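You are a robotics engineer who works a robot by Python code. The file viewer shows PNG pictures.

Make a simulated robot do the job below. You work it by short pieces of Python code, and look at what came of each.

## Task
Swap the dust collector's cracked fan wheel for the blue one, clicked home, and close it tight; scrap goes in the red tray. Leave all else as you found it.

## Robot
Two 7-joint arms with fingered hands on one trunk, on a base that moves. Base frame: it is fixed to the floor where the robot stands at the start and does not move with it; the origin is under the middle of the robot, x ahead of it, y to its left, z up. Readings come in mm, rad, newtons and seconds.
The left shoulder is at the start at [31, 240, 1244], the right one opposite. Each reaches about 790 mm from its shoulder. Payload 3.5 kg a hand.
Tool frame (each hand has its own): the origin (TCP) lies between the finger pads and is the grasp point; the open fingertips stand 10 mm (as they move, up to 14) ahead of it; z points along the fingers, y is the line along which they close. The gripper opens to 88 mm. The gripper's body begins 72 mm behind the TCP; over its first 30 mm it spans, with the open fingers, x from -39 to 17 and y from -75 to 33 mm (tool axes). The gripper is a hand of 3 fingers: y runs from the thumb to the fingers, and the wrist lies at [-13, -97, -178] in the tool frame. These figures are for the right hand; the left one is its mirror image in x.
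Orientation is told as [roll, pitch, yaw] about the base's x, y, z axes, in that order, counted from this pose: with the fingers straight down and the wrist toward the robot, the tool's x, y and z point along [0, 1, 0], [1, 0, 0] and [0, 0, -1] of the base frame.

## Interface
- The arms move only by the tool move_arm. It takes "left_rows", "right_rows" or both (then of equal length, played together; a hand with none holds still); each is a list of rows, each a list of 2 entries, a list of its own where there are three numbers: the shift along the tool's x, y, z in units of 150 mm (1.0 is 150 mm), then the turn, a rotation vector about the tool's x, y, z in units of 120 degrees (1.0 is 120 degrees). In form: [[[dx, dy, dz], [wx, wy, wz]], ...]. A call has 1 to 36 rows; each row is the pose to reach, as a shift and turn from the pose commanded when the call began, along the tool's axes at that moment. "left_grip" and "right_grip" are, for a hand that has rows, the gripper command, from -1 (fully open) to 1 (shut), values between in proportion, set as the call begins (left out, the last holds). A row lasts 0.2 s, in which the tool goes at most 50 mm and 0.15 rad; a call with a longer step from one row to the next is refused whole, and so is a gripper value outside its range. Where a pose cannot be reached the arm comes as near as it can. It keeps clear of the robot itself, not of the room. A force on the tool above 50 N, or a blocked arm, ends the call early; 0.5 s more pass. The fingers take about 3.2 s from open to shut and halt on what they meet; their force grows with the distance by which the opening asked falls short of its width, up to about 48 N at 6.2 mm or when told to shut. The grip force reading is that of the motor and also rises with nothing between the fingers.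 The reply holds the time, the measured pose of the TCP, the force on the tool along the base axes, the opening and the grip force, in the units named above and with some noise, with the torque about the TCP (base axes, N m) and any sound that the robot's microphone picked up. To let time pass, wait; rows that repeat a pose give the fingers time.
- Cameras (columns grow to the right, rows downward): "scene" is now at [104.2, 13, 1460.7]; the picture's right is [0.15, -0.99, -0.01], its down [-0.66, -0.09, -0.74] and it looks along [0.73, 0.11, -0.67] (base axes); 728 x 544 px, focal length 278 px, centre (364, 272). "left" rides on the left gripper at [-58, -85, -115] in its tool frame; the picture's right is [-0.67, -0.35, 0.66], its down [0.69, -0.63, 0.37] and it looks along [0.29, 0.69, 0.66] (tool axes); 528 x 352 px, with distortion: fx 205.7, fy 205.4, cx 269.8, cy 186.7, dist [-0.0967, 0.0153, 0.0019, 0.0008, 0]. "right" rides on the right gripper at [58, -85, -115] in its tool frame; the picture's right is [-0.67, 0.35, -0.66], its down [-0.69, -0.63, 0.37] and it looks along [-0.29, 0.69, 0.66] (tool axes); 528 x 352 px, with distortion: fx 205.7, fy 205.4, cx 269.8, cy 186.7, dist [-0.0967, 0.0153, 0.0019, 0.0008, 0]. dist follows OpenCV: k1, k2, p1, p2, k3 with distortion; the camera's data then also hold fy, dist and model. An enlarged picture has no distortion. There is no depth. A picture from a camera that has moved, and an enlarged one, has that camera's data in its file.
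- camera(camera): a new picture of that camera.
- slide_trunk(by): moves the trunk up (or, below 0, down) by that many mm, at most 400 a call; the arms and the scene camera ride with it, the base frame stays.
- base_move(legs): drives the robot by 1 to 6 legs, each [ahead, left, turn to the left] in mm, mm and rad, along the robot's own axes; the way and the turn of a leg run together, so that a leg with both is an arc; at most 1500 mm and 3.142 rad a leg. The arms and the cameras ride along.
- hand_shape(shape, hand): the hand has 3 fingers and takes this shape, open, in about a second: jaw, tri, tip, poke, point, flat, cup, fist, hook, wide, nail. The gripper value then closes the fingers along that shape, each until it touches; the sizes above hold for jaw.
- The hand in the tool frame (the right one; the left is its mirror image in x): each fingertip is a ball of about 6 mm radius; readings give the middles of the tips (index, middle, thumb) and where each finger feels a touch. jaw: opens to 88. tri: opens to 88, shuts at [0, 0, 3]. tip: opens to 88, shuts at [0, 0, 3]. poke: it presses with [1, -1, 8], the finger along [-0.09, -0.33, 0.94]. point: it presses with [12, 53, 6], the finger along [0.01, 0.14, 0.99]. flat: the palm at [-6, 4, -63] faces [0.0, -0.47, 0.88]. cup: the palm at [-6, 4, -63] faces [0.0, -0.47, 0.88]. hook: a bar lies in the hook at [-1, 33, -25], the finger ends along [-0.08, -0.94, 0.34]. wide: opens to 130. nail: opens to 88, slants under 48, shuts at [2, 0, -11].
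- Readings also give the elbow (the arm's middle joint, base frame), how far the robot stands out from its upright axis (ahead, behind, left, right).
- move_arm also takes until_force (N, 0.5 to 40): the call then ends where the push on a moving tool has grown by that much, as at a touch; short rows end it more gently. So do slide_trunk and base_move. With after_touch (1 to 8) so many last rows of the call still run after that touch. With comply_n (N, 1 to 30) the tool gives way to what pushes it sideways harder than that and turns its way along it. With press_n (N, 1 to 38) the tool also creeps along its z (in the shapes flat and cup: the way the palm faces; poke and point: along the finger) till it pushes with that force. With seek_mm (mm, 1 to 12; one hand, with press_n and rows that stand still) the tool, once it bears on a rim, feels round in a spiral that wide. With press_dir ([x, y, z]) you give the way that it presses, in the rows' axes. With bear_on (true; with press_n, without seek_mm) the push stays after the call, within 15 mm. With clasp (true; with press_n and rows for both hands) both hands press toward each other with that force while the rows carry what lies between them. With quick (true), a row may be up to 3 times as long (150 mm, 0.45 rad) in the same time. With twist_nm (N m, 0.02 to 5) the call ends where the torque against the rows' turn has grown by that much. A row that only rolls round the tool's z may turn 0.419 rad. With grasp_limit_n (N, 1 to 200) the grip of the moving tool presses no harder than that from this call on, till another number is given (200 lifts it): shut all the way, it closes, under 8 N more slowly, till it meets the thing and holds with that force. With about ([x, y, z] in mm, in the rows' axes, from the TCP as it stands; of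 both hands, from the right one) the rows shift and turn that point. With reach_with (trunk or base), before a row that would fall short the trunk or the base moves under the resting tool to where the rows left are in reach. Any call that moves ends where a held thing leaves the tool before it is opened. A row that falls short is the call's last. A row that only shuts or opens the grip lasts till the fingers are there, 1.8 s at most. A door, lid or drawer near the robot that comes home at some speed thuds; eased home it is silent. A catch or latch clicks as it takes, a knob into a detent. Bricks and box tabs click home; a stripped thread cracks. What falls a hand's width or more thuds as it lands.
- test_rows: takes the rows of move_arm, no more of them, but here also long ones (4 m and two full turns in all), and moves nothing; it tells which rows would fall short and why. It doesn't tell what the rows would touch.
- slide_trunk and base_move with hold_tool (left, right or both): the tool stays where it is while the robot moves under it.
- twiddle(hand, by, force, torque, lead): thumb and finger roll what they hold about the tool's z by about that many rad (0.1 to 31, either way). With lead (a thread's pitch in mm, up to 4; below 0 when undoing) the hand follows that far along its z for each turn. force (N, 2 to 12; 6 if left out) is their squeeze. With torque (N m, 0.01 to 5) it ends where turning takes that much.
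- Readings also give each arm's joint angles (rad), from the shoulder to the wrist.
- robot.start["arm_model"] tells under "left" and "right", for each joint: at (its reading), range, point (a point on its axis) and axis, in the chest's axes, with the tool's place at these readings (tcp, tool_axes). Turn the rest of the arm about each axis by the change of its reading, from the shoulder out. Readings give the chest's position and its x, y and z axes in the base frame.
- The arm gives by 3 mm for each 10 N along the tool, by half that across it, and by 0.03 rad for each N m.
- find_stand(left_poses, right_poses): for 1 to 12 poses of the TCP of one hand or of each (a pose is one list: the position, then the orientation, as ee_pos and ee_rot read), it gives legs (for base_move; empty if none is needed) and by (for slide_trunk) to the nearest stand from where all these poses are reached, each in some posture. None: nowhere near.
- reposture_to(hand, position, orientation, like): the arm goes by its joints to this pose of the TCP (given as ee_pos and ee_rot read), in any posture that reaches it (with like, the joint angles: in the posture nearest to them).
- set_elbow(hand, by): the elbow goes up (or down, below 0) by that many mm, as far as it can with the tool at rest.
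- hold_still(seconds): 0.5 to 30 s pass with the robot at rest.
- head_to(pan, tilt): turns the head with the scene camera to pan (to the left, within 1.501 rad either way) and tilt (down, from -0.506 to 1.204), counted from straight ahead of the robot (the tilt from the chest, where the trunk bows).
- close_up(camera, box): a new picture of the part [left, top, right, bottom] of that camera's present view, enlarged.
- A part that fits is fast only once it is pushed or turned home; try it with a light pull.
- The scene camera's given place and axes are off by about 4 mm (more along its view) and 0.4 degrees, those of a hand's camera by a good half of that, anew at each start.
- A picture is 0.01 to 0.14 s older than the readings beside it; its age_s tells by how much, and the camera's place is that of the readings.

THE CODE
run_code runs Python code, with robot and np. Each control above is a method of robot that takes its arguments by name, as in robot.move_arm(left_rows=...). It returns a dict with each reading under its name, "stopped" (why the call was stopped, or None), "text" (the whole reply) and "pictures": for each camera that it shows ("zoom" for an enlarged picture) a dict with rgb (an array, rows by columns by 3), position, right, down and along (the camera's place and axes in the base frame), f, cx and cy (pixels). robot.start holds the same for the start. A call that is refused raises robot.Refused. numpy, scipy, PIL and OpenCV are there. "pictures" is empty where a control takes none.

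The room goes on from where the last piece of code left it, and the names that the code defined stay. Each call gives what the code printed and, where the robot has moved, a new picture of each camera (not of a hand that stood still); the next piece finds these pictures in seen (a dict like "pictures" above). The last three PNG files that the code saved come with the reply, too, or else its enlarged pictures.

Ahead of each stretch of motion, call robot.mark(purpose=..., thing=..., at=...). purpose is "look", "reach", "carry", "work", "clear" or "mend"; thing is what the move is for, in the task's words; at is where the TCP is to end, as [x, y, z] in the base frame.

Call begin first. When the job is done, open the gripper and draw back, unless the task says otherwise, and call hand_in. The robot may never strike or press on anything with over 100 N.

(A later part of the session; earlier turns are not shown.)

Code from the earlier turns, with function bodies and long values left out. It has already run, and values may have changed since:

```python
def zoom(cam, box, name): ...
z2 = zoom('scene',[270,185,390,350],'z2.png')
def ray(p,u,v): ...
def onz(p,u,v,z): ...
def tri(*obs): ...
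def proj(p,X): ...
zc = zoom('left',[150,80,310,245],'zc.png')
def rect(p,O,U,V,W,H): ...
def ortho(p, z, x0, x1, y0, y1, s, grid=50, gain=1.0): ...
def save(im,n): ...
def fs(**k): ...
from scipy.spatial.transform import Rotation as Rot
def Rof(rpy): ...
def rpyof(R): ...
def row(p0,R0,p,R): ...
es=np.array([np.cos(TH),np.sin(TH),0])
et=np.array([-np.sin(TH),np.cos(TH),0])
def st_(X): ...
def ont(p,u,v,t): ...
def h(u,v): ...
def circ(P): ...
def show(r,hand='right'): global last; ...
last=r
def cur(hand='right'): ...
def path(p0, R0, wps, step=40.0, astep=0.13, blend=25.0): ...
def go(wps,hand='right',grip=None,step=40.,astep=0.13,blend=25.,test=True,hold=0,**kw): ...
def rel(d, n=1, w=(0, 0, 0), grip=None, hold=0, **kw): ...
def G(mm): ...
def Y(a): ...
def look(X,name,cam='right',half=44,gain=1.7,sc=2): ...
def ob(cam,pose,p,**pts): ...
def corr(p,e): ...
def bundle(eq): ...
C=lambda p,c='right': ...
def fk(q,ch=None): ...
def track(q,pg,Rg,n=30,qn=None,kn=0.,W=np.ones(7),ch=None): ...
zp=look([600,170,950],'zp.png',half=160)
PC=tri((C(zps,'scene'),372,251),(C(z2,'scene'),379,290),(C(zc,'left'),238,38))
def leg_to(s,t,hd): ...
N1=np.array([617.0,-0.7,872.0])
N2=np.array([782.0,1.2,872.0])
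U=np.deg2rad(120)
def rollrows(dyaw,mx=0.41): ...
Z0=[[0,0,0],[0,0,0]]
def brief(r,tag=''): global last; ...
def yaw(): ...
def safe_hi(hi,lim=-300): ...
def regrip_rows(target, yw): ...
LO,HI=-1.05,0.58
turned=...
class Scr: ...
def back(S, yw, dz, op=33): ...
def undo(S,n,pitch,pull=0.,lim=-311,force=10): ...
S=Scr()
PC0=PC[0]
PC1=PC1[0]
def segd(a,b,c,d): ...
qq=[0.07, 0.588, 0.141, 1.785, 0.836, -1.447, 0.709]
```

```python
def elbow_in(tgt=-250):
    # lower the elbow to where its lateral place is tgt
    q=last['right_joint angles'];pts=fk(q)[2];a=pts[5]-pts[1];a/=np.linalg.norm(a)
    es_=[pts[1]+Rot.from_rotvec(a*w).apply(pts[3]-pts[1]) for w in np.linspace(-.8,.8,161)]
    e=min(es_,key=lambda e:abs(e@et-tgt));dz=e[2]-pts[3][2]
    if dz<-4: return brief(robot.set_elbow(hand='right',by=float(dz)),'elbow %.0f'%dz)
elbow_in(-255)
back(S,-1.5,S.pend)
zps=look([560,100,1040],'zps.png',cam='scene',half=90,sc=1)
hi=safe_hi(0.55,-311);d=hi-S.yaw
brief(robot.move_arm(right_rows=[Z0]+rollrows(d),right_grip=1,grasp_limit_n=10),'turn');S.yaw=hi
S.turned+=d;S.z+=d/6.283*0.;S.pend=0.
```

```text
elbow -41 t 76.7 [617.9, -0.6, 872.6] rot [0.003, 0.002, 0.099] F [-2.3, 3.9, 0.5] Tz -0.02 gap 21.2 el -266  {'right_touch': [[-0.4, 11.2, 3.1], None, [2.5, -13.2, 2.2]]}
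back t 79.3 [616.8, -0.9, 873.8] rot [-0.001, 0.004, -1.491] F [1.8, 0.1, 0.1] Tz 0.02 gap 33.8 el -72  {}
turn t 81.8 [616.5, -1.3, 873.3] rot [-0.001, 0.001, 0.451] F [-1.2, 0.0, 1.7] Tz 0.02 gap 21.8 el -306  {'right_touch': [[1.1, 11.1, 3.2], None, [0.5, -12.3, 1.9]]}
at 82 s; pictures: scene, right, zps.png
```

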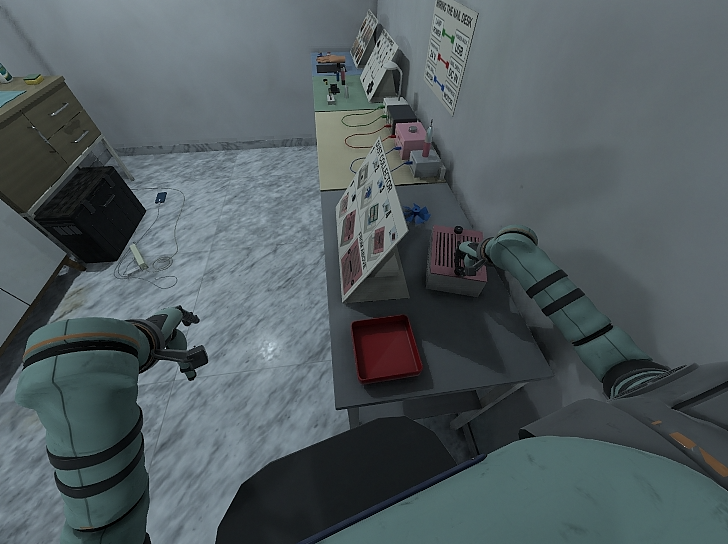

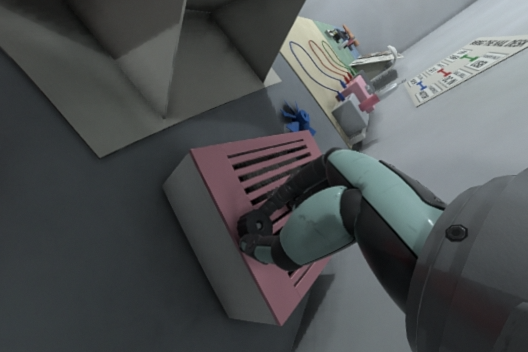

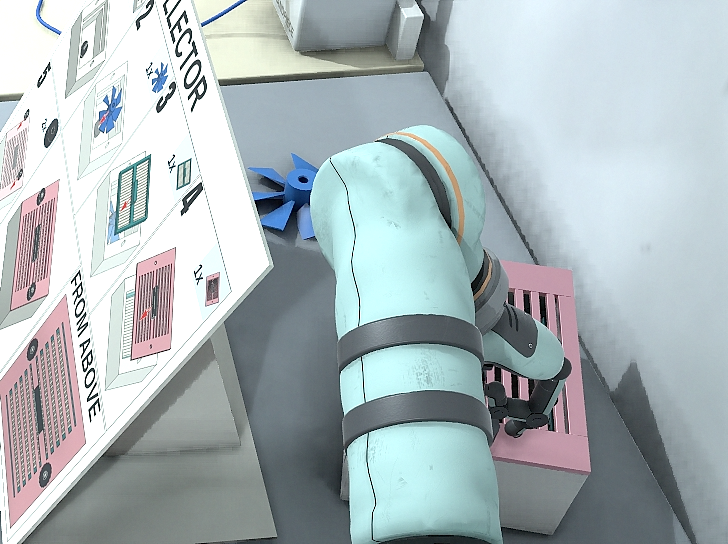

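```python
def undo(S,n,pitch=1.0,pull=0.,lim=-311,force=10):
    for k in range(n):
        if S.yaw<S.minhi: elbow_in(S.el)
        r=back(S,S.lo,S.pend)
        if r['stopped'] or any('leant' in x for x in r):return 'stop'
        hi=safe_hi(S.hi,lim);d=hi-S.yaw
        if pull: rows=[Z0]+rollrows(d-0.12)+[[[0,0,-pull/150],[0,0,float(-d/U)]]]*3
        else: rows=[Z0]+rollrows(d)
        r=brief(robot.move_arm(right_rows=rows,right_grip=1,grasp_limit_n=force),'turn');S.yaw=hi
        S.turned+=d;S.z+=d/6.283*pitch;S.pend=d/6.283*pitch-pull
        if r['stopped'] or any('leant' in x for x in r):return 'stop'
        if r['right_finger_gap']<15:return 'lost'
        if pull and r['right_mean force'][2]>-1.0:return 'free'
S.lo=-1.7;S.hi=0.45;S.minhi=0.12;S.el=-252
print(undo(S,12),S.turned,S.z)
za5=look(N1+[0,0,5],'za5.png',half=55)
```

```text
back t 84.5 [616.5, -1.2, 872.3] rot [0.003, 0.005, -1.696] F [-0.5, 0.3, 0.6] Tz 0.02 gap 33.3 el -61  {}
turn t 87.2 [616.9, -1.1, 872.2] rot [-0.004, -0.002, 0.459] F [-0.2, -0.7, 2.7] Tz -0.02 gap 19.5 el -311  {'right_touch': [[-0.3, 11.7, 2.9], None, [0.8, -12.5, 1.5]]}
back t 89.9 [617.8, -0.2, 872.9] rot [-0.001, 0.002, -1.697] F [0.7, 0.0, -0.6] Tz -0.03 gap 32.6 el -66  {}
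turn t 92.4 [617.7, -0.1, 872.7] rot [-0.003, -0.001, 0.349] F [-0.7, 0.8, 0.9] Tz 0.0 gap 20.7 el -303  {'right_touch': [[1.2, 12.3, 2.9], None, [1.4, -13.2, 2.4]]}
back t 95.1 [618.8, -1.4, 871.6] rot [0.001, 0.002, -1.697] F [0.9, 0.1, -0.1] Tz 0.0 gap 32.4 el -64  {}
turn t 97.4 [617.0, 0.5, 872.3] rot [-0.002, -0.001, 0.354] F [2.6, 0.5, 0.1] Tz -0.01 gap 20.3 el -310  {'right_touch': [[-0.1, 11.9, 3.3], None, [-0.3, -12.2, 2.1]]}
back t 100.1 [615.7, 0.2, 875.5] rot [0.0, 0.002, -1.698] F [0.3, 0.3, -0.4] Tz -0.03 gap 32.1 el -65  {}
turn t 102.4 [616.1, -1.0, 873.8] rot [-0.002, -0.001, 0.356] F [2.1, -1.9, 1.2] Tz -0.01 gap 21.4 el -312  {'right_touch': [[1.0, 13.4, 2.9], None, [0.2, -10.6, 2.3]]}
back t 105.1 [615.6, -1.5, 872.9] rot [0.001, 0.0, -1.699] F [0.1, -0.3, 0.4] Tz 0.02 gap 32.3 el -69  {}
turn t 107.6 [617.4, -1.3, 872.5] rot [-0.003, 0.003, 0.252] F [1.3, 0.0, 0.4] Tz -0.02 gap 18.2 el -306  {'right_touch': [[0.8, 11.3, 4.4], None, [-0.2, -13.8, 1.8]]}
back t 110.5 [616.4, -0.4, 873.4] rot [0.004, -0.003, -1.696] F [-0.5, 0.4, 0.0] Tz 0.01 gap 34.5 el -68  {}
turn t 113.2 [616.4, -1.1, 875.1] rot [-0.002, -0.001, 0.25] F [-1.1, 0.7, 0.3] Tz 0.0 gap 20.9 el -312  {'right_touch': [[1.2, 11.6, 2.6], None, [-0.2, -11.6, 2.2]]}
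back t 115.8 [617.1, -1.1, 874.7] rot [-0.003, -0.002, -1.701] F [0.0, -0.2, 1.1] Tz 0.0 gap 34.1 el -70  {}
turn t 118.3 [618.1, 0.2, 874.7] rot [-0.005, 0.004, 0.254] F [-1.3, 0.3, -0.2] Tz 0.04 gap 20.3 el -314  {'right_touch': [[0.2, 12.5, 3.1], None, [1.2, -12.1, 1.8]]}
back t 121.0 [618.0, -0.1, 875.2] rot [-0.001, 0.0, -1.691] F [0.2, 0.1, 0.1] Tz 0.01 gap 33.7 el -73  {}
turn t 123.5 [619.8, 0.2, 873.8] rot [-0.002, 0.005, 0.199] F [-2.3, 1.3, 0.1] Tz -0.03 gap 19.6 el -304  {'right_touch': [[0.5, 10.6, 3.5], None, [0.0, -13.2, 1.9]]}
back t 126.2 [616.6, -0.8, 875.6] rot [-0.001, -0.002, -1.695] F [0.2, -0.4, 0.1] Tz -0.01 gap 32.7 el -70  {}
turn t 128.6 [617.0, -2.2, 874.6] rot [0.001, 0.004, 0.201] F [-0.7, -0.4, -0.2] Tz 0.0 gap 20.6 el -309  {'right_touch': [[1.4, 11.8, 3.5], None, [-0.9, -12.6, 1.4]]}
back t 131.2 [617.9, 0.0, 874.3] rot [0.0, 0.0, -1.699] F [-1.0, 0.5, -0.6] Tz 0.03 gap 33.1 el -75  {}
turn t 133.7 [617.3, -0.5, 875.0] rot [-0.003, 0.004, 0.152] F [0.6, 0.7, 1.2] Tz 0.01 gap 20.5 el -305  {'right_touch': [[0.1, 12.0, 2.9], None, [0.9, -12.5, 2.2]]}
back t 136.4 [616.4, -1.1, 875.3] rot [-0.001, 0.001, -1.693] F [1.1, 0.2, 0.2] Tz 0.02 gap 33.0 el -73  {}
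turn t 138.8 [616.8, -1.5, 878.4] rot [-0.007, -0.002, 0.2] F [3.3, -0.9, 5.7] Tz 0.01 gap 17.6 el -307  {'right_touch': [[1.6, 9.9, 3.9], None, [-0.6, -12.5, 7.3]]}
back t 142.5 [615.6, -0.6, 875.9] rot [-0.002, 0.002, -1.699] F [-0.2, 0.2, 0.5] Tz 0.01 gap 33.1 el -67  {}
turn t 145.0 [617.5, 0.0, 879.6] rot [-0.002, -0.005, 0.253] F [1.1, 0.6, 4.4] Tz -0.01 gap 18.6 el -314  {'right_touch': [[0.1, 10.3, 3.3], None, [1.2, -14.1, 8.4]]}
None 40.877 876.2656215183832
at 145 s; pictures: scene, right, za5.png
```

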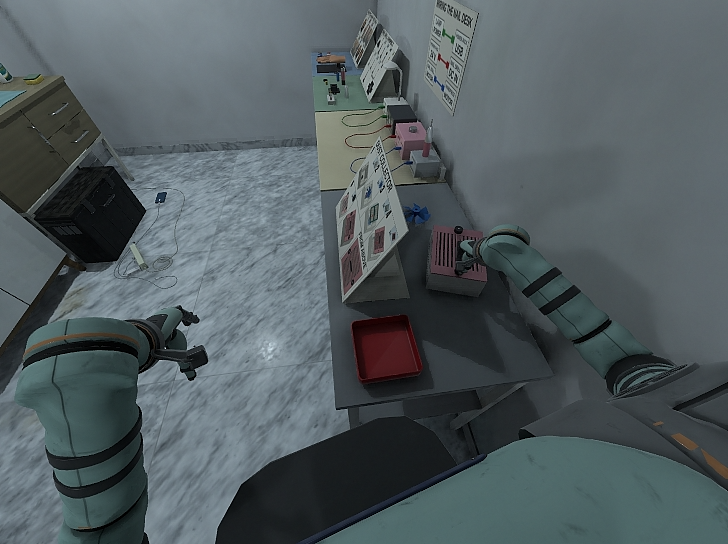

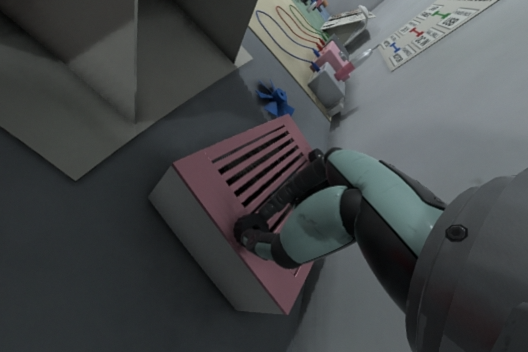

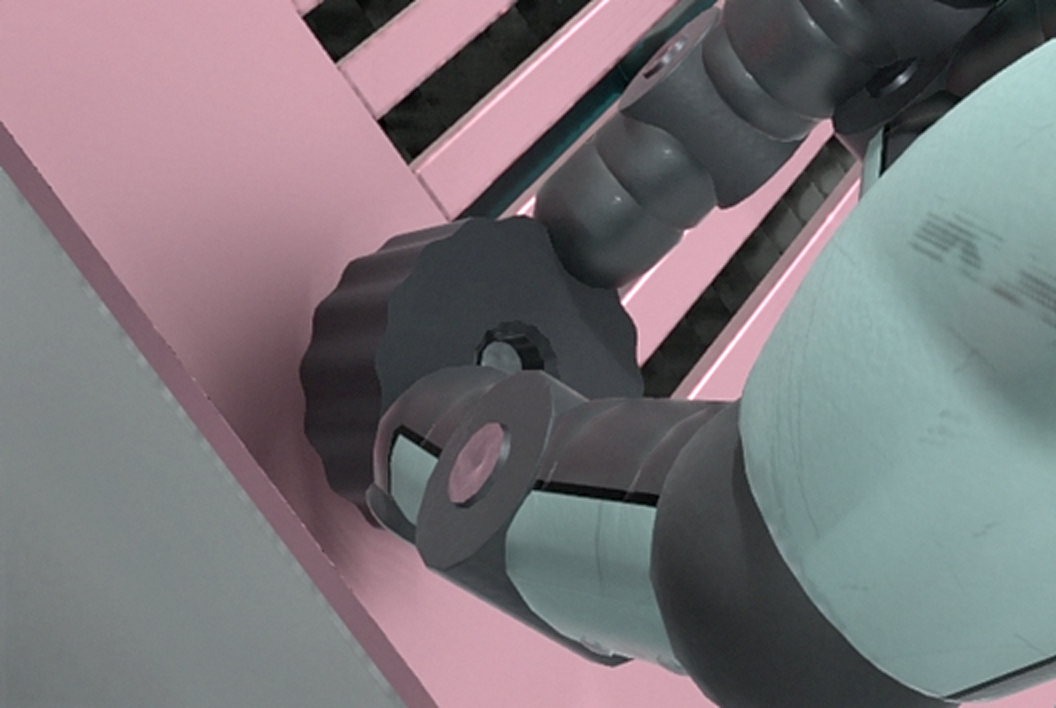

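```python
def zof(p,u,v,xy):
    o,d=ray(p,u,v);k=((np.array(xy[:2])-o[:2])@d[:2])/(d[:2]@d[:2]);return o+d*k
print('stud',onz(C(za5),500,367,872),'nut top',zof(C(za5),518,372,onz(C(za5),500,367,872)))
brief(robot.move_arm(right_rows=[Z0],right_grip=G(34)))
go([([617,-0.7,871.3],Y(0.2))])
brief(robot.move_arm(right_rows=[Z0,Z0],right_grip=1,grasp_limit_n=10))
za6=look(N1+[0,0,5],'za6.png',half=55)
GP1=cur()
robot.mark(purpose='carry',thing='near thumb nut',at=[617,-0.7,890])
rel([0,0,18],n=5,until_force=4)
za7=look(N1+[0,0,5],'za7.png',half=55)
```

```text
stud [618.077  -1.497 872.   ] nut top [617.76   -2.3   873.895]
 t 147.3 [619.2, -0.0, 879.2] rot [-0.002, -0.003, 0.253] F [0.8, 0.1, 0.5] Tz -0.02 gap 35.7 el -313  {'right_mean force': [0.01, 0.73, 0.32]}
t 147.9 stopped None
  pos [614.8, -1.3, 868.1] rot [-0.002, 0.002, 0.197] F [-0.2, 0.2, -0.4] T [0.02, 0.02, 0.02] gap 36.1 gf 0.0
  tips [[0.1, 22.9, 3.0], [-6.2, -3.4, -40.3], [-0.5, -24.1, 2.4]] q [0.059, 0.775, -0.042, 1.798, 0.817, -1.382, 1.011] elbow st [ 212. -303. 1028.]
   right joints allow a turn about the tool's z of : [2.443, -4.712]
   stops so far : 1
 t 149.9 [614.8, -1.1, 868.3] rot [-0.002, 0.002, 0.199] F [-0.9, 0.5, 0.2] Tz 0.01 gap 23.3 el -303  {'right_mean force': [-0.25, -0.1, -0.07], 'right_touch': [[-2.0, 15.2, 2.6], None, [1.1, -10.0, 1.6]]}
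t 151.3 stopped None
  pos [615.2, -2.6, 886.3] rot [0.0, 0.002, 0.199] F [-0.5, 0.2, -0.7] T [0.0, 0.01, 0.0] gap 23.3 gf 10.4
  tips [[0.8, 18.4, 2.8], [-7.0, -2.2, -49.1], [0.3, -13.7, 2.6]] q [0.068, 0.796, -0.021, 1.836, 0.866, -1.442, 1.033] elbow st [ 215. -307. 1032.]
   right_touch : [[-0.4, 15.0, 3.0], None, [0.9, -10.3, 2.8]]
   right joints allow a turn about the tool's z of : [2.443, -4.712]
   stops so far : 1
at 151 s; pictures: scene, right, za6.png, za7.png
```

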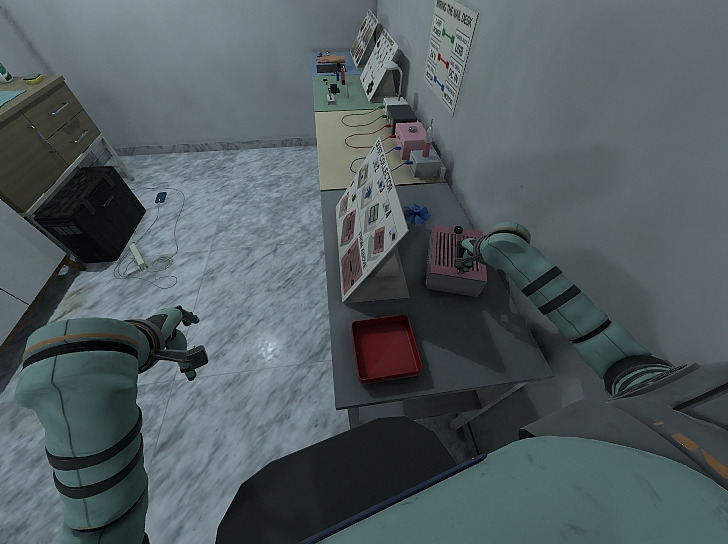

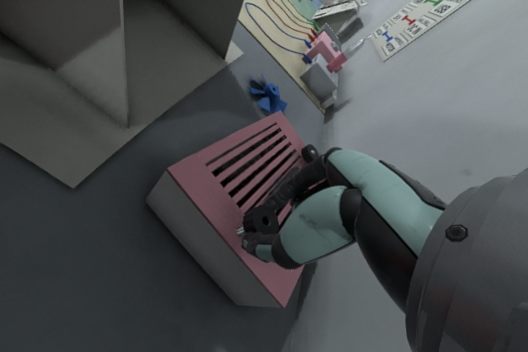

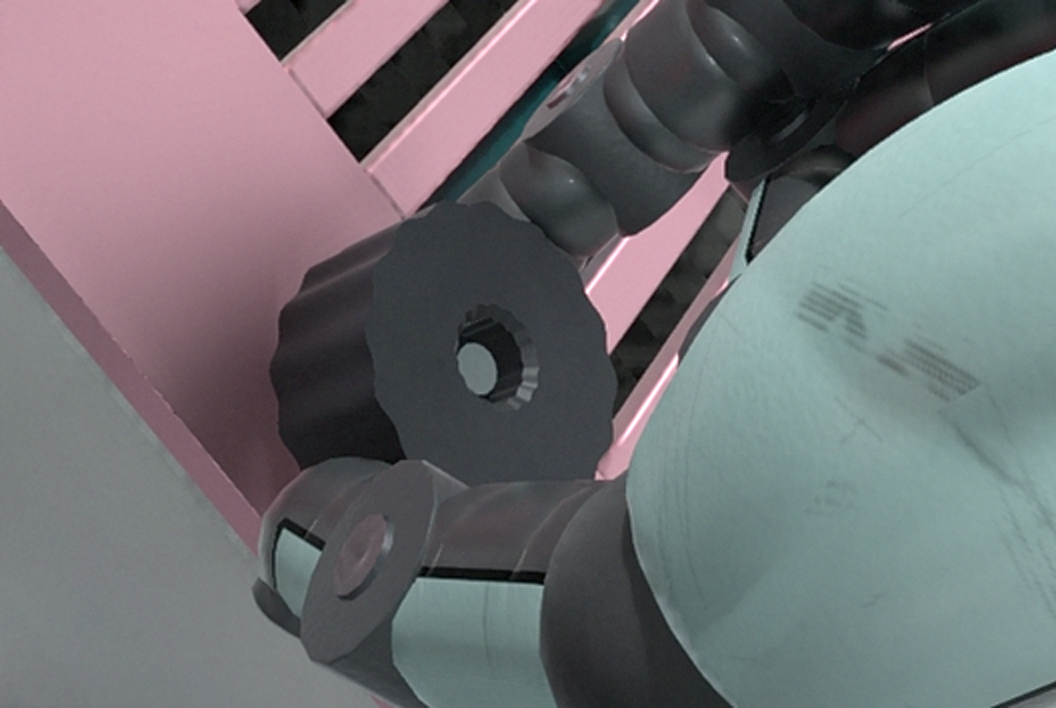

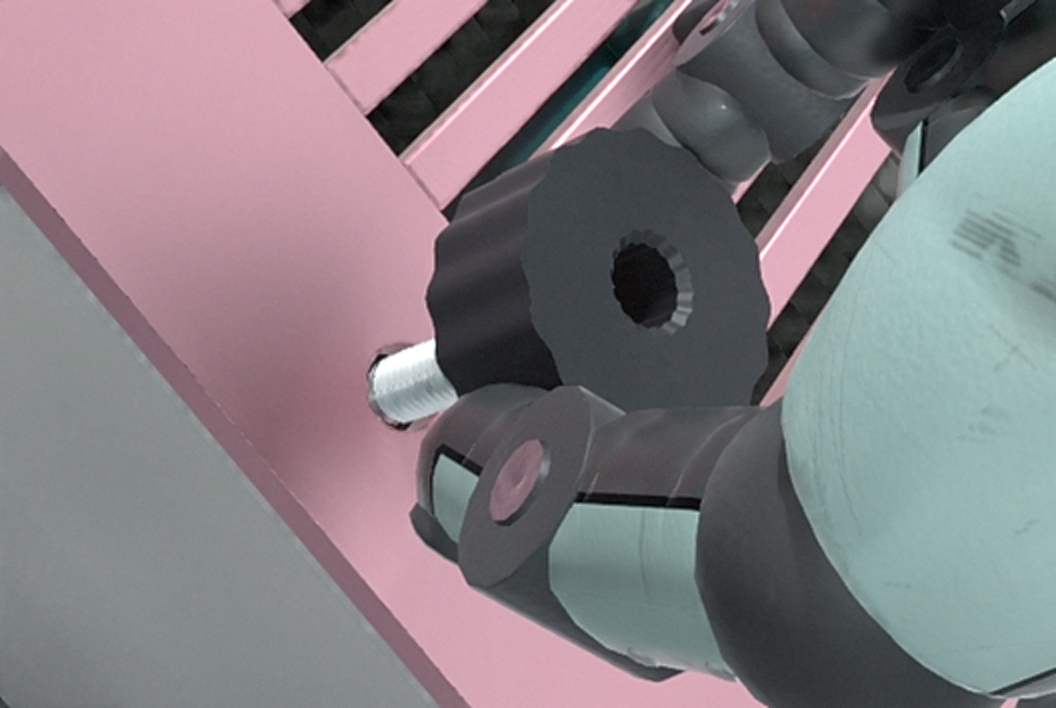

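```python
def sim(rows,q=None,p0=None,R0_=None,ch=None,verbose=True):
    if q is None: q=last['right_joint angles'];p0,R0_=cur()
    out=[]
    for d,w in rows:
        p=p0+R0_@np.array(d)*150;R=R0_@Rot.from_rotvec(np.array(w)*U).as_matrix()
        q,e=track(q,p,R,n=4,ch=ch);pts=fk(q,ch)[2]
        out.append([e[1],st_(pts[5])[1],segd(pts[3],pts[5],PC0,PC1),e[2],-abs(q[5]),q[3],q[1]])
    m=np.min(out,0)
    if verbose: print('sim: min elbow t %.0f wrist t %.0f placard %.0f elbow z %.0f |q6| %.2f q4 %.2f q2 %.2f'%tuple(m),'end',q,e.round())
    return m,q,p,R
def go(wps,hand='right',grip=None,step=40.,astep=0.13,blend=25.,test=True,hold=0,pre=0,elim=-316,**kw):
    p0,R0_=cur(hand)
    rows=path(p0,R0_,wps,step,astep,blend);rows=[Z0]*pre+rows+[rows[-1]]*hold
    if test:
        tx=robot.test_rows(**{hand+'_rows':rows})['text']
        if 'every row is in reach' not in tx: raise Exception(tx)
        if hand=='right':
            m=sim(rows)[0]
            if m[0]<elim or m[1]<-322 or m[2]<58 or m[3]<850: raise Exception('clearance')
    a={hand+'_rows':rows};a.update(kw)
    if grip is not None:a[hand+'_grip']=grip
    return show(robot.move_arm(**a),hand)
def ST(s,t,z): return s*es+t*et+np.array([0,0,z])
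P1=ST(522,-110,793);print(P1)
robot.mark(purpose='carry',thing='near thumb nut',at=list(P1))
go([([600,8,895],Y(0.2)),(P1+[10,-6,85],Y(0.1)),(P1+[0,0,10],Y(0.1))],blend=30)
rel([0,0,-14],n=5,until_force=2)
zq=look(P1,'zq.png',half=66)
```

```text
[528.66   71.435 793.   ]
sim: min elbow t -307 wrist t -190 placard 152 elbow z 982 |q6| -1.70 q4 1.88 q2 0.56 end [ 0.016  0.557 -0.286  1.879  0.444 -1.476  1.355] [ 183. -255.  982.]
t 152.9 stopped None
  pos [529.6, 73.2, 803.4] rot [0.001, 0.0, 0.102] F [0.3, 0.3, 0.5] T [-0.03, -0.06, 0.0] gap 23.3 gf 9.9
  tips [[0.8, 18.4, 2.8], [-7.0, -2.2, -49.1], [0.3, -13.7, 2.6]] q [0.014, 0.56, -0.286, 1.881, 0.443, -1.471, 1.354] elbow st [ 183. -256.  984.]
   right_touch : [[-0.3, 14.7, 4.0], None, [0.6, -10.1, 1.9]]
   right joints allow a turn about the tool's z of : [1.571, -5.236]
   stops so far : 1
t 154.8 stopped stopped in row 5 (right hand): the force on the tool changed by as much as was asked; the commanded pose now lies on the row's line, as far along as the tool got
  pos [528.8, 71.5, 789.4] rot [0.001, 0.0, 0.102] F [-0.2, 0.3, 0.7] T [0.01, -0.01, -0.04] gap 23.3 gf 10.0
  tips [[0.8, 18.4, 2.8], [-7.0, -2.2, -49.1], [0.3, -13.7, 2.6]] q [0.01, 0.555, -0.302, 1.845, 0.41, -1.421, 1.349] elbow st [ 182. -253.  982.]
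   right_touch : [[0.3, 14.9, 2.7], None, [1.2, -9.9, 1.7]]
   right joints allow a turn about the tool's z of : [2.094, -1.047]
   stops so far : 1
   stopped in row 5 (right hand) : the force on the tool changed by as much as was asked; the commanded pose now lies on the row's line, as far along as the tool got
at 155 s; pictures: scene, right, zq.png
```

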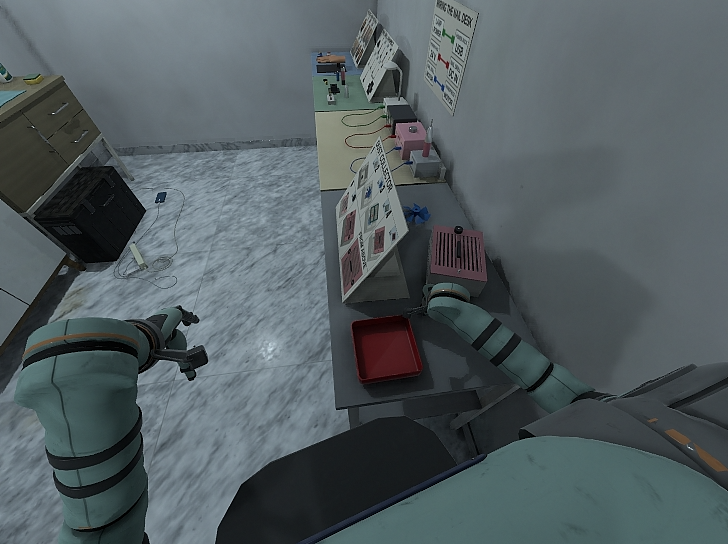

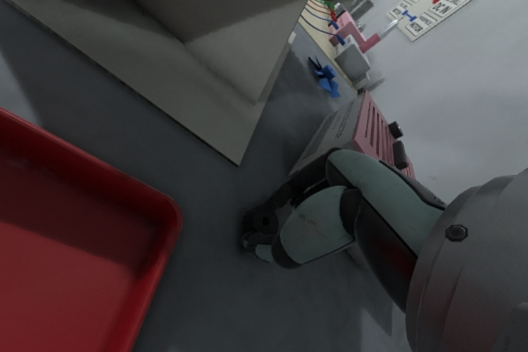

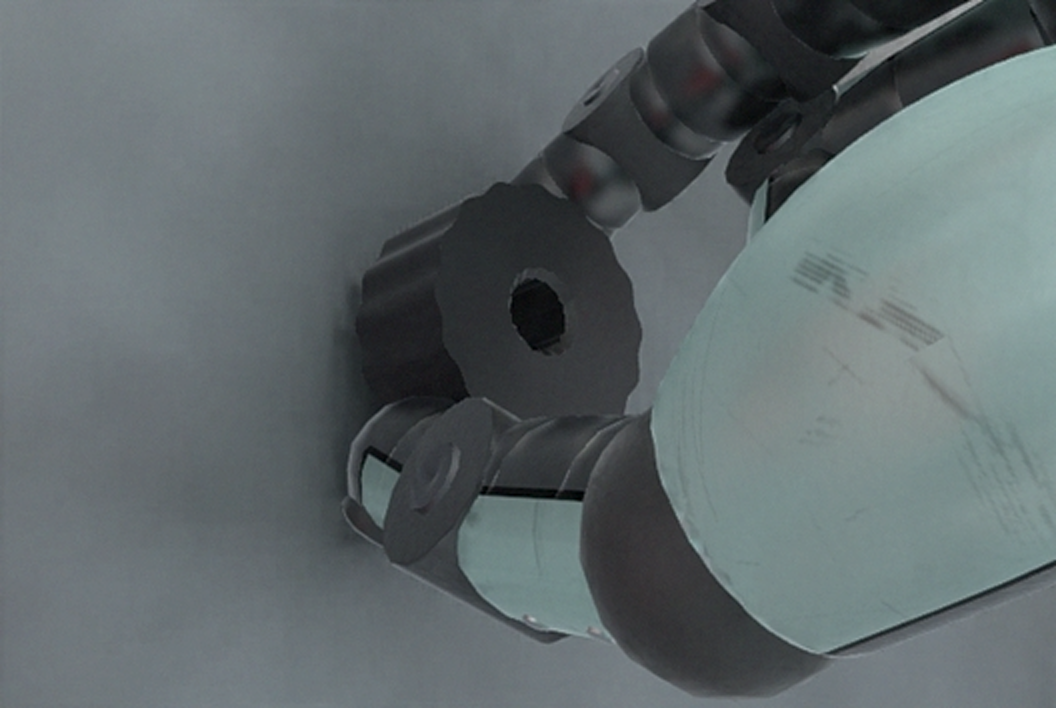

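```python
ZT=781.5
robot.mark(purpose='clear',thing='near thumb nut',at=[535,68,880])
brief(robot.move_arm(right_rows=[Z0],right_grip=G(38)))
zq1=look(P1,'zq1.png',half=66)
robot.mark(purpose='reach',thing='far thumb nut',at=[782,1,869])
go([([533,70,900],Y(0.05)),([640,35,915],Y(-0.1)),([775,3,905],Y(-0.35))],blend=40)
r=show(robot.slide_trunk(by=-85,hold_tool='right'));print(r['chest position'],r['chest axes'],st_(fk(r['right_joint angles'])[2][1]),r['left_ee_pos'],r['trunk travel left (down, up)'])
zm1=look(N2+[0,0,5],'zm1.png',half=55)
for y in [-1.5,-1.3,-1.1,0,.5,.7]:
    q,e=track(last['right_joint angles'],[782,1,870],Y(y),n=60);pts=fk(q)[2]
    print(y,q,e.round(),st_(pts[5]).round(),round(segd(pts[3],pts[5],PC0,PC1)),round(np.linalg.norm(pts[5]-pts[1])))
```

```text
t 156.3 [528.7, 71.4, 788.9] rot [0.001, 0.0, 0.102] F [1.3, -0.2, 0.7] Tz 0.01 gap 42.2 el -253  {'right_mean force': [0.15, 0.13, 0.94], 'right_touch': [[3.1, 31.5, 10.7], None, None]}
sim: min elbow t -253 wrist t -205 placard 127 elbow z 981 |q6| -1.89 q4 1.02 q2 0.53 end [ 0.667  0.664 -0.059  1.019  0.578 -1.478  1.293] [ 362. -223. 1073.]
t 157.0 stopped stopped in row 2 (right hand): the held thing left the tool; the commanded pose is now the measured one
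  pos [529.6, 72.9, 810.5] rot [0.003, 0.001, 0.093] F [-0.9, 0.4, 0.2] T [0.01, -0.01, -0.03] gap 37.9 gf 0.1
  tips [[-0.2, 26.0, 2.8], [-7.4, -2.8, -40.1], [-0.2, -26.4, 2.3]] q [0.012, 0.552, -0.265, 1.904, 0.461, -1.508, 1.353] elbow st [ 184. -251.  983.]
   right joints allow a turn about the tool's z of : [1.396, -5.236]
   stops so far : 1
   stopped in row 2 (right hand) : the held thing left the tool; the commanded pose is now the measured one
t 159.8 stopped None
  pos [528.6, 72.4, 812.0] rot [0.003, 0.001, 0.093] F [-0.1, -0.5, 0.4] T [0.0, 0.05, 0.0] gap 38.3 gf 0.1
  tips [[-0.7, 24.7, 2.8], [-7.4, -2.8, -40.1], [-0.2, -26.4, 2.3]] q [0.058, 0.543, -0.091, 2.215, 0.709, -1.901, 1.405] elbow st [ 199. -249.  894.]
   stops so far : 1
[19.8, 137.8, 1158.6] [[0.8404, 0.5264, -0.1291], [-0.5308, 0.8475, 0.0006], [0.1097, 0.068, 0.9916]] [ 154.609 -103.461 1154.527] [232.9, 473.5, 912.4] [-235.0, 219.0]
-1.5 [ 1.045  0.549  0.25   0.684  0.427 -2.353  2.573] [ 440. -153. 1037.] [ 726. -179. 1051.] 124 572
-1.3 [ 1.075  0.541  0.201  0.634  0.313 -2.076  2.234] [ 445. -146. 1043.] [ 731. -164. 1048.] 114 576
-1.1 [ 0.955  0.554  0.16   0.854  0.393 -2.06   2.052] [ 427. -163. 1015.] [ 712. -167. 1048.] 124 558
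0 [ 0.622  0.803  0.052  1.258  0.874 -1.511  0.921] [ 361. -260.  990.] [ 642. -241. 1048.] 199 509
0.5 [ 0.622  0.882  0.057  1.137  1.24  -1.353  0.242] [ 359. -277. 1007.] [ 643. -289. 1048.] 246 526
0.7 [ 0.662  0.897  0.058  1.034  1.405 -1.371 -0.04 ] [ 367. -276. 1016.] [ 651. -307. 1048.] 257 539
at 160 s; pictures: scene, right, left, zq1.png, zm1.png
```

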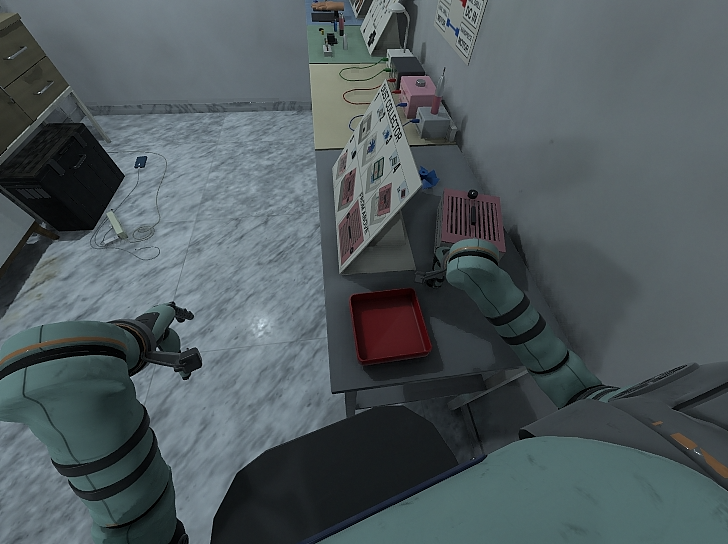

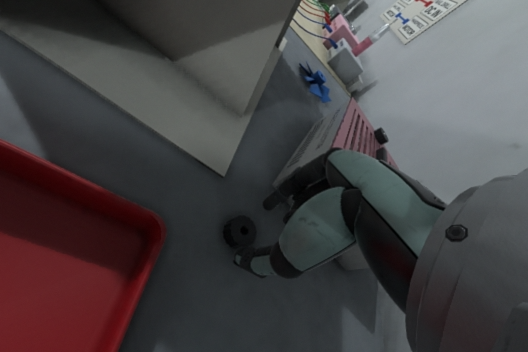

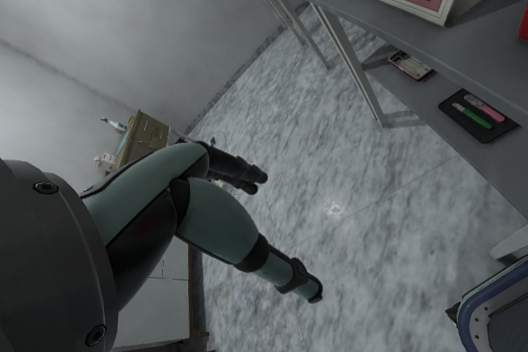

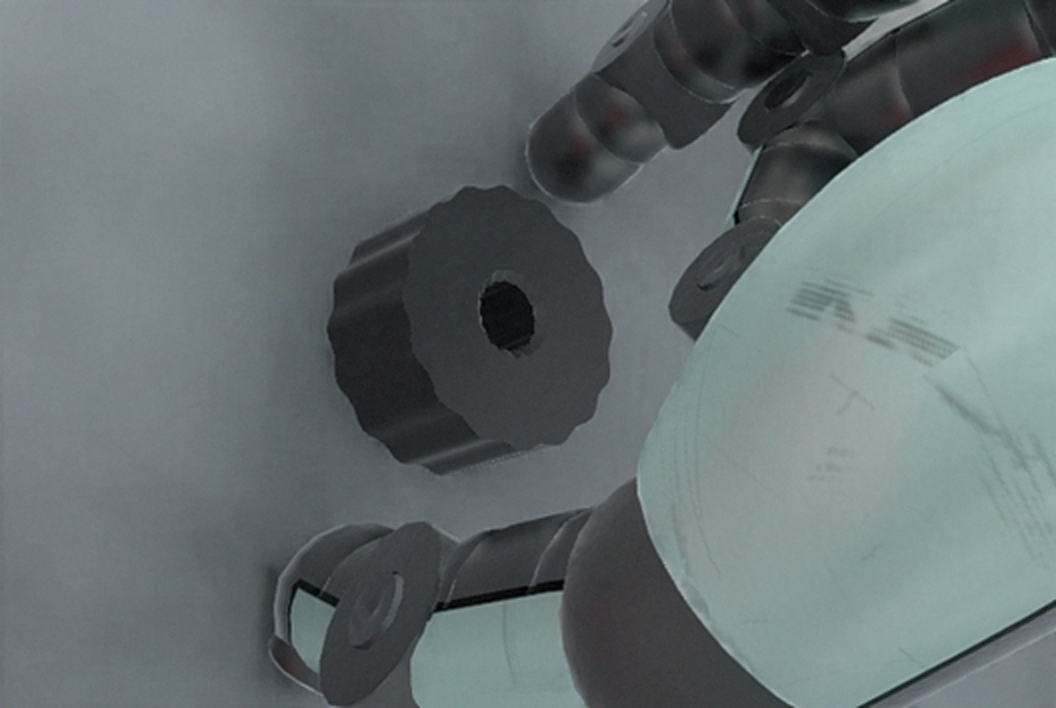

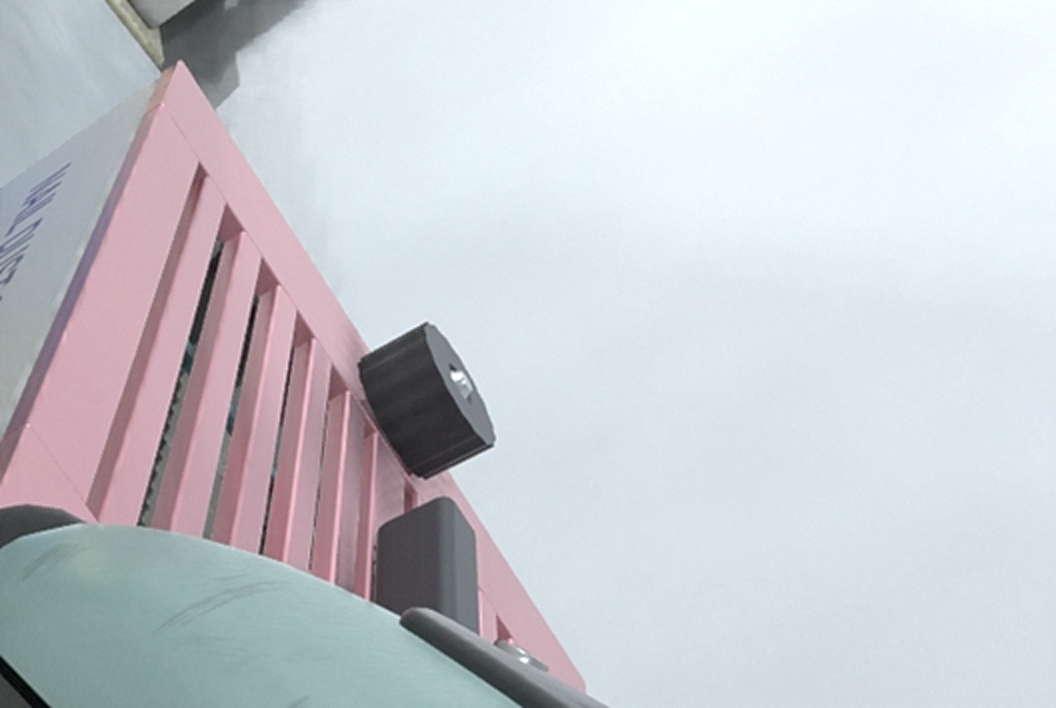

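```python
zq2=look(P1,'zq2.png',half=55)
NUT1=onz(C(zq1),510,314,ZT+12);print('nut1',NUT1,proj(C(zq2),NUT1))
r=go([([540,68,895],Y(0.0)),([640,35,912],Y(-0.5)),([782,1.2,900],Y(-1.2)),([782,1.2,886],Y(-1.2))],blend=25,astep=0.145,step=45)
zm1=look(N2+[0,0,5],'zm1.png',half=55)
print(proj(C(zm1),N2))
```

```text
nut1 [529.878  74.983 793.5  ] [[511.027 309.567]]
sim: min elbow t -242 wrist t -165 placard 93 elbow z 885 |q6| -2.56 q4 0.79 q2 0.38 end [ 1.013  0.584  0.105  0.791  0.481 -2.153  2.197] [ 436. -163. 1032.]
t 163.0 stopped None
  pos [784.0, 1.1, 885.6] rot [-0.002, -0.003, -1.199] F [-0.6, 0.6, 0.0] T [0.0, 0.0, 0.0] gap 38.3 gf 0.0
  tips [[-0.7, 24.7, 2.8], [-7.4, -2.8, -40.1], [-0.2, -26.4, 2.3]] q [1.007, 0.578, 0.126, 0.815, 0.471, -2.175, 2.194] elbow st [ 435. -162. 1031.]
   right joints allow a turn about the tool's z of : [0.175, -2.443]
   stops so far : 1
[[489.874 364.786]]
at 163 s; pictures: scene, right, zq2.png, zm1.png
```

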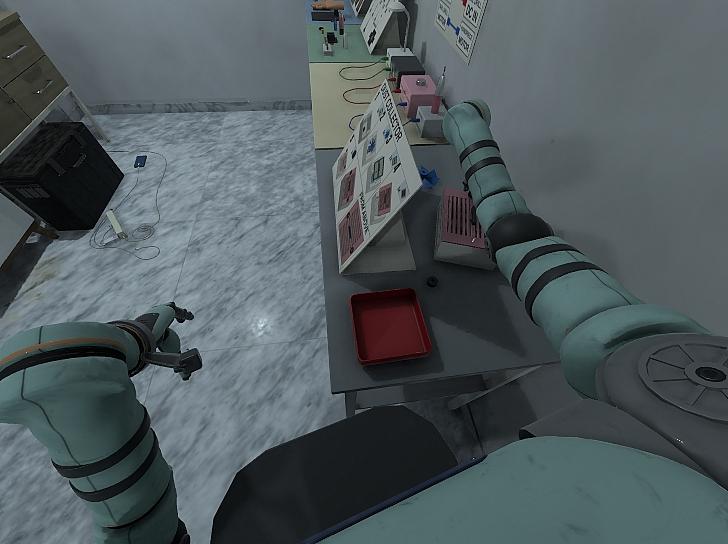

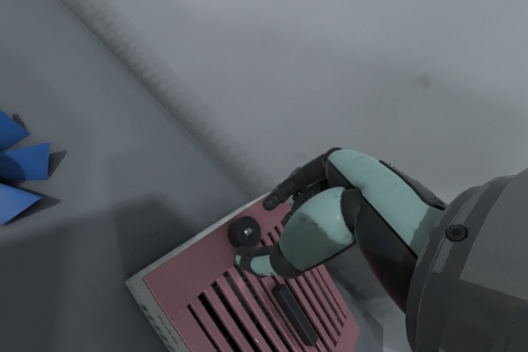

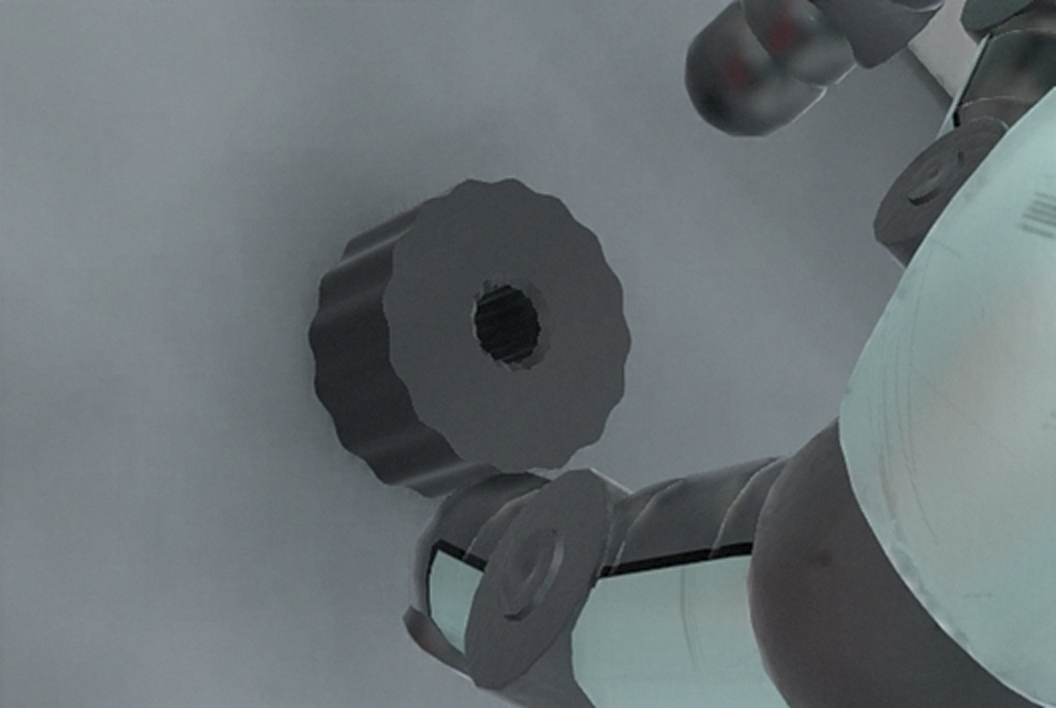

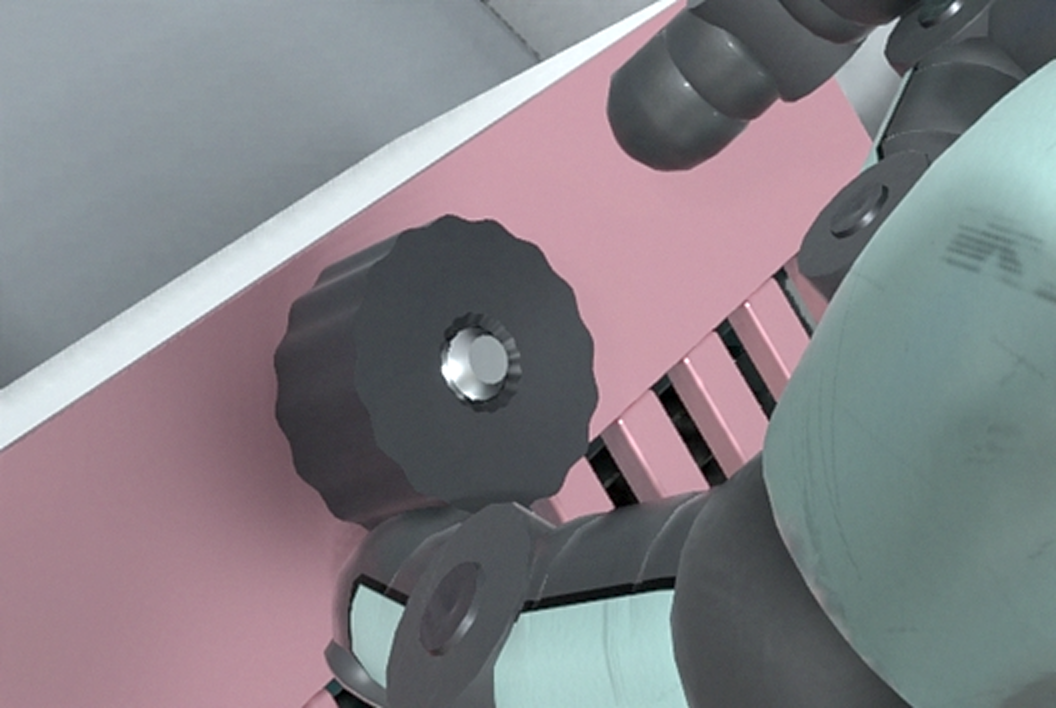

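```python
ob('right','r7',zm1,n2=(490,358))
N2[:2]=0.5*(N2[:2]+onz(C(zm1),490,358,872)[:2]);print(N2)
go([([N2[0],N2[1],869.3],Y(-1.2))],step=10)
robot.mark(purpose='work',thing='far thumb nut',at=[782,1,872])
S=Scr();S.xy=N2[:2];S.lo=-1.2;S.hi=0.65;S.minhi=0.2;S.el=-250;S.yaw=-1.2;S.turned=0;S.z=869.3;S.pend=0;S.err=np.array([N2[0],N2[1],869.3])-cur()[0]
hi=safe_hi(0.6,-305);d=hi-S.yaw
r=brief(robot.move_arm(right_rows=[Z0]+rollrows(d,0.25),right_grip=1,grasp_limit_n=14),'turn');S.yaw=hi;S.turned+=d;S.z+=.3;S.pend=.3
zm2=look(N2+[0,0,5],'zm2.png',half=55)
if not r['stopped']:
    print(undo(S,7,lim=-305),S.turned,S.z)
zm3=look(N2+[0,0,5],'zm3.png',half=55)
```

```text
[782.217   1.023 872.   ]
sim: min elbow t -163 wrist t -165 placard 122 elbow z 1024 |q6| -2.15 q4 0.79 q2 0.57 end [ 0.991  0.573  0.104  0.788  0.462 -2.118  2.196] [ 435. -163. 1024.]
t 164.2 stopped None
  pos [782.3, 1.6, 869.8] rot [0.002, 0.001, -1.198] F [-0.5, 0.6, -1.2] T [0.01, 0.01, 0.0] gap 38.3 gf 0.0
  tips [[-0.7, 24.7, 2.8], [-7.4, -2.8, -40.1], [-0.2, -26.4, 2.3]] q [0.986, 0.572, 0.115, 0.805, 0.461, -2.128, 2.194] elbow st [ 436. -162. 1026.]
   right joints allow a turn about the tool's z of : [0.175, -2.443]
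   stops so far : 1
turn t 167.6 [781.7, 1.5, 869.4] rot [-0.004, -0.006, 0.606] F [3.2, -1.8, 0.0] Tz 0.01 gap 20.3 el -285  {'right_touch': [[-0.2, 12.8, 3.0], None, [-0.6, -12.2, 2.6]]}
back t 170.7 [782.9, 1.5, 867.8] rot [0.006, 0.001, -1.199] F [-0.6, 0.0, 0.5] Tz -0.01 gap 31.5 el -166  {}
turn t 173.2 [782.0, 0.3, 869.5] rot [-0.005, -0.006, 0.657] F [4.7, -2.1, 1.1] Tz -0.02 gap 16.2 el -285  {'right_touch': [[-0.6, 12.4, 3.6], None, [0.7, -12.4, 1.9]]}
back t 176.3 [781.7, -0.1, 872.0] rot [0.007, 0.001, -1.202] F [-0.7, 0.5, 0.0] Tz 0.0 gap 34.3 el -170  {}
turn t 178.8 [782.1, 0.3, 870.9] rot [-0.002, -0.009, 0.648] F [2.8, -1.1, 1.4] Tz -0.01 gap 18.7 el -289  {'right_touch': [[0.6, 14.4, 3.3], None, [-2.2, -11.1, 2.9]]}
back t 181.7 [782.4, 1.6, 870.8] rot [0.006, -0.002, -1.202] F [-0.5, 0.5, 0.2] Tz 0.01 gap 31.0 el -171  {}
turn t 184.2 [782.6, 1.1, 870.3] rot [-0.006, -0.008, 0.658] F [3.1, -0.9, -0.9] Tz -0.02 gap 17.6 el -291  {'right_touch': [[-1.2, 12.5, 4.3], None, [0.2, -12.4, 2.5]]}
back t 186.9 [782.4, 1.6, 869.8] rot [0.0, 0.0, -1.201] F [0.7, 0.1, 0.2] Tz 0.03 gap 34.4 el -179  {}
turn t 189.4 [782.2, 1.8, 869.3] rot [-0.004, -0.005, 0.657] F [4.1, -2.1, -0.1] Tz -0.03 gap 21.1 el -296  {'right_touch': [[0.5, 13.8, 2.7], None, [-1.2, -11.4, 2.3]]}
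back t 192.7 [782.0, 0.4, 870.9] rot [0.002, 0.0, -1.199] F [0.0, -0.6, 0.2] Tz -0.01 gap 31.1 el -179  {}
turn t 195.0 [782.4, -1.4, 870.2] rot [0.001, -0.005, 0.655] F [3.5, -1.8, 0.9] Tz -0.02 gap 19.6 el -297  {'right_touch': [[-0.4, 13.5, 4.2], None, [0.0, -10.8, 2.2]]}
back t 197.7 [781.0, 0.7, 871.0] rot [0.0, 0.0, -1.201] F [0.6, 0.3, -0.3] Tz 0.0 gap 30.9 el -181  {}
turn t 200.0 [781.3, 1.3, 869.6] rot [-0.006, -0.003, 0.651] F [4.0, -3.3, 0.1] Tz -0.01 gap 18.7 el -299  {'right_touch': [[-0.1, 13.2, 3.8], None, [-1.9, -10.8, 2.0]]}
back t 203.1 [781.3, 1.4, 871.4] rot [0.002, 0.0, -1.197] F [0.3, -0.6, 0.0] Tz -0.02 gap 32.2 el -187  {}
turn t 205.6 [783.8, 0.2, 870.7] rot [0.0, -0.006, 0.655] F [3.1, -1.7, -0.1] Tz -0.03 gap 18.4 el -298  {'right_touch': [[-0.9, 12.4, 4.2], None, [-0.8, -11.7, 1.0]]}
None 14.749999999999998 871.6611173006526
at 206 s; pictures: scene, right, zm2.png, zm3.png
```

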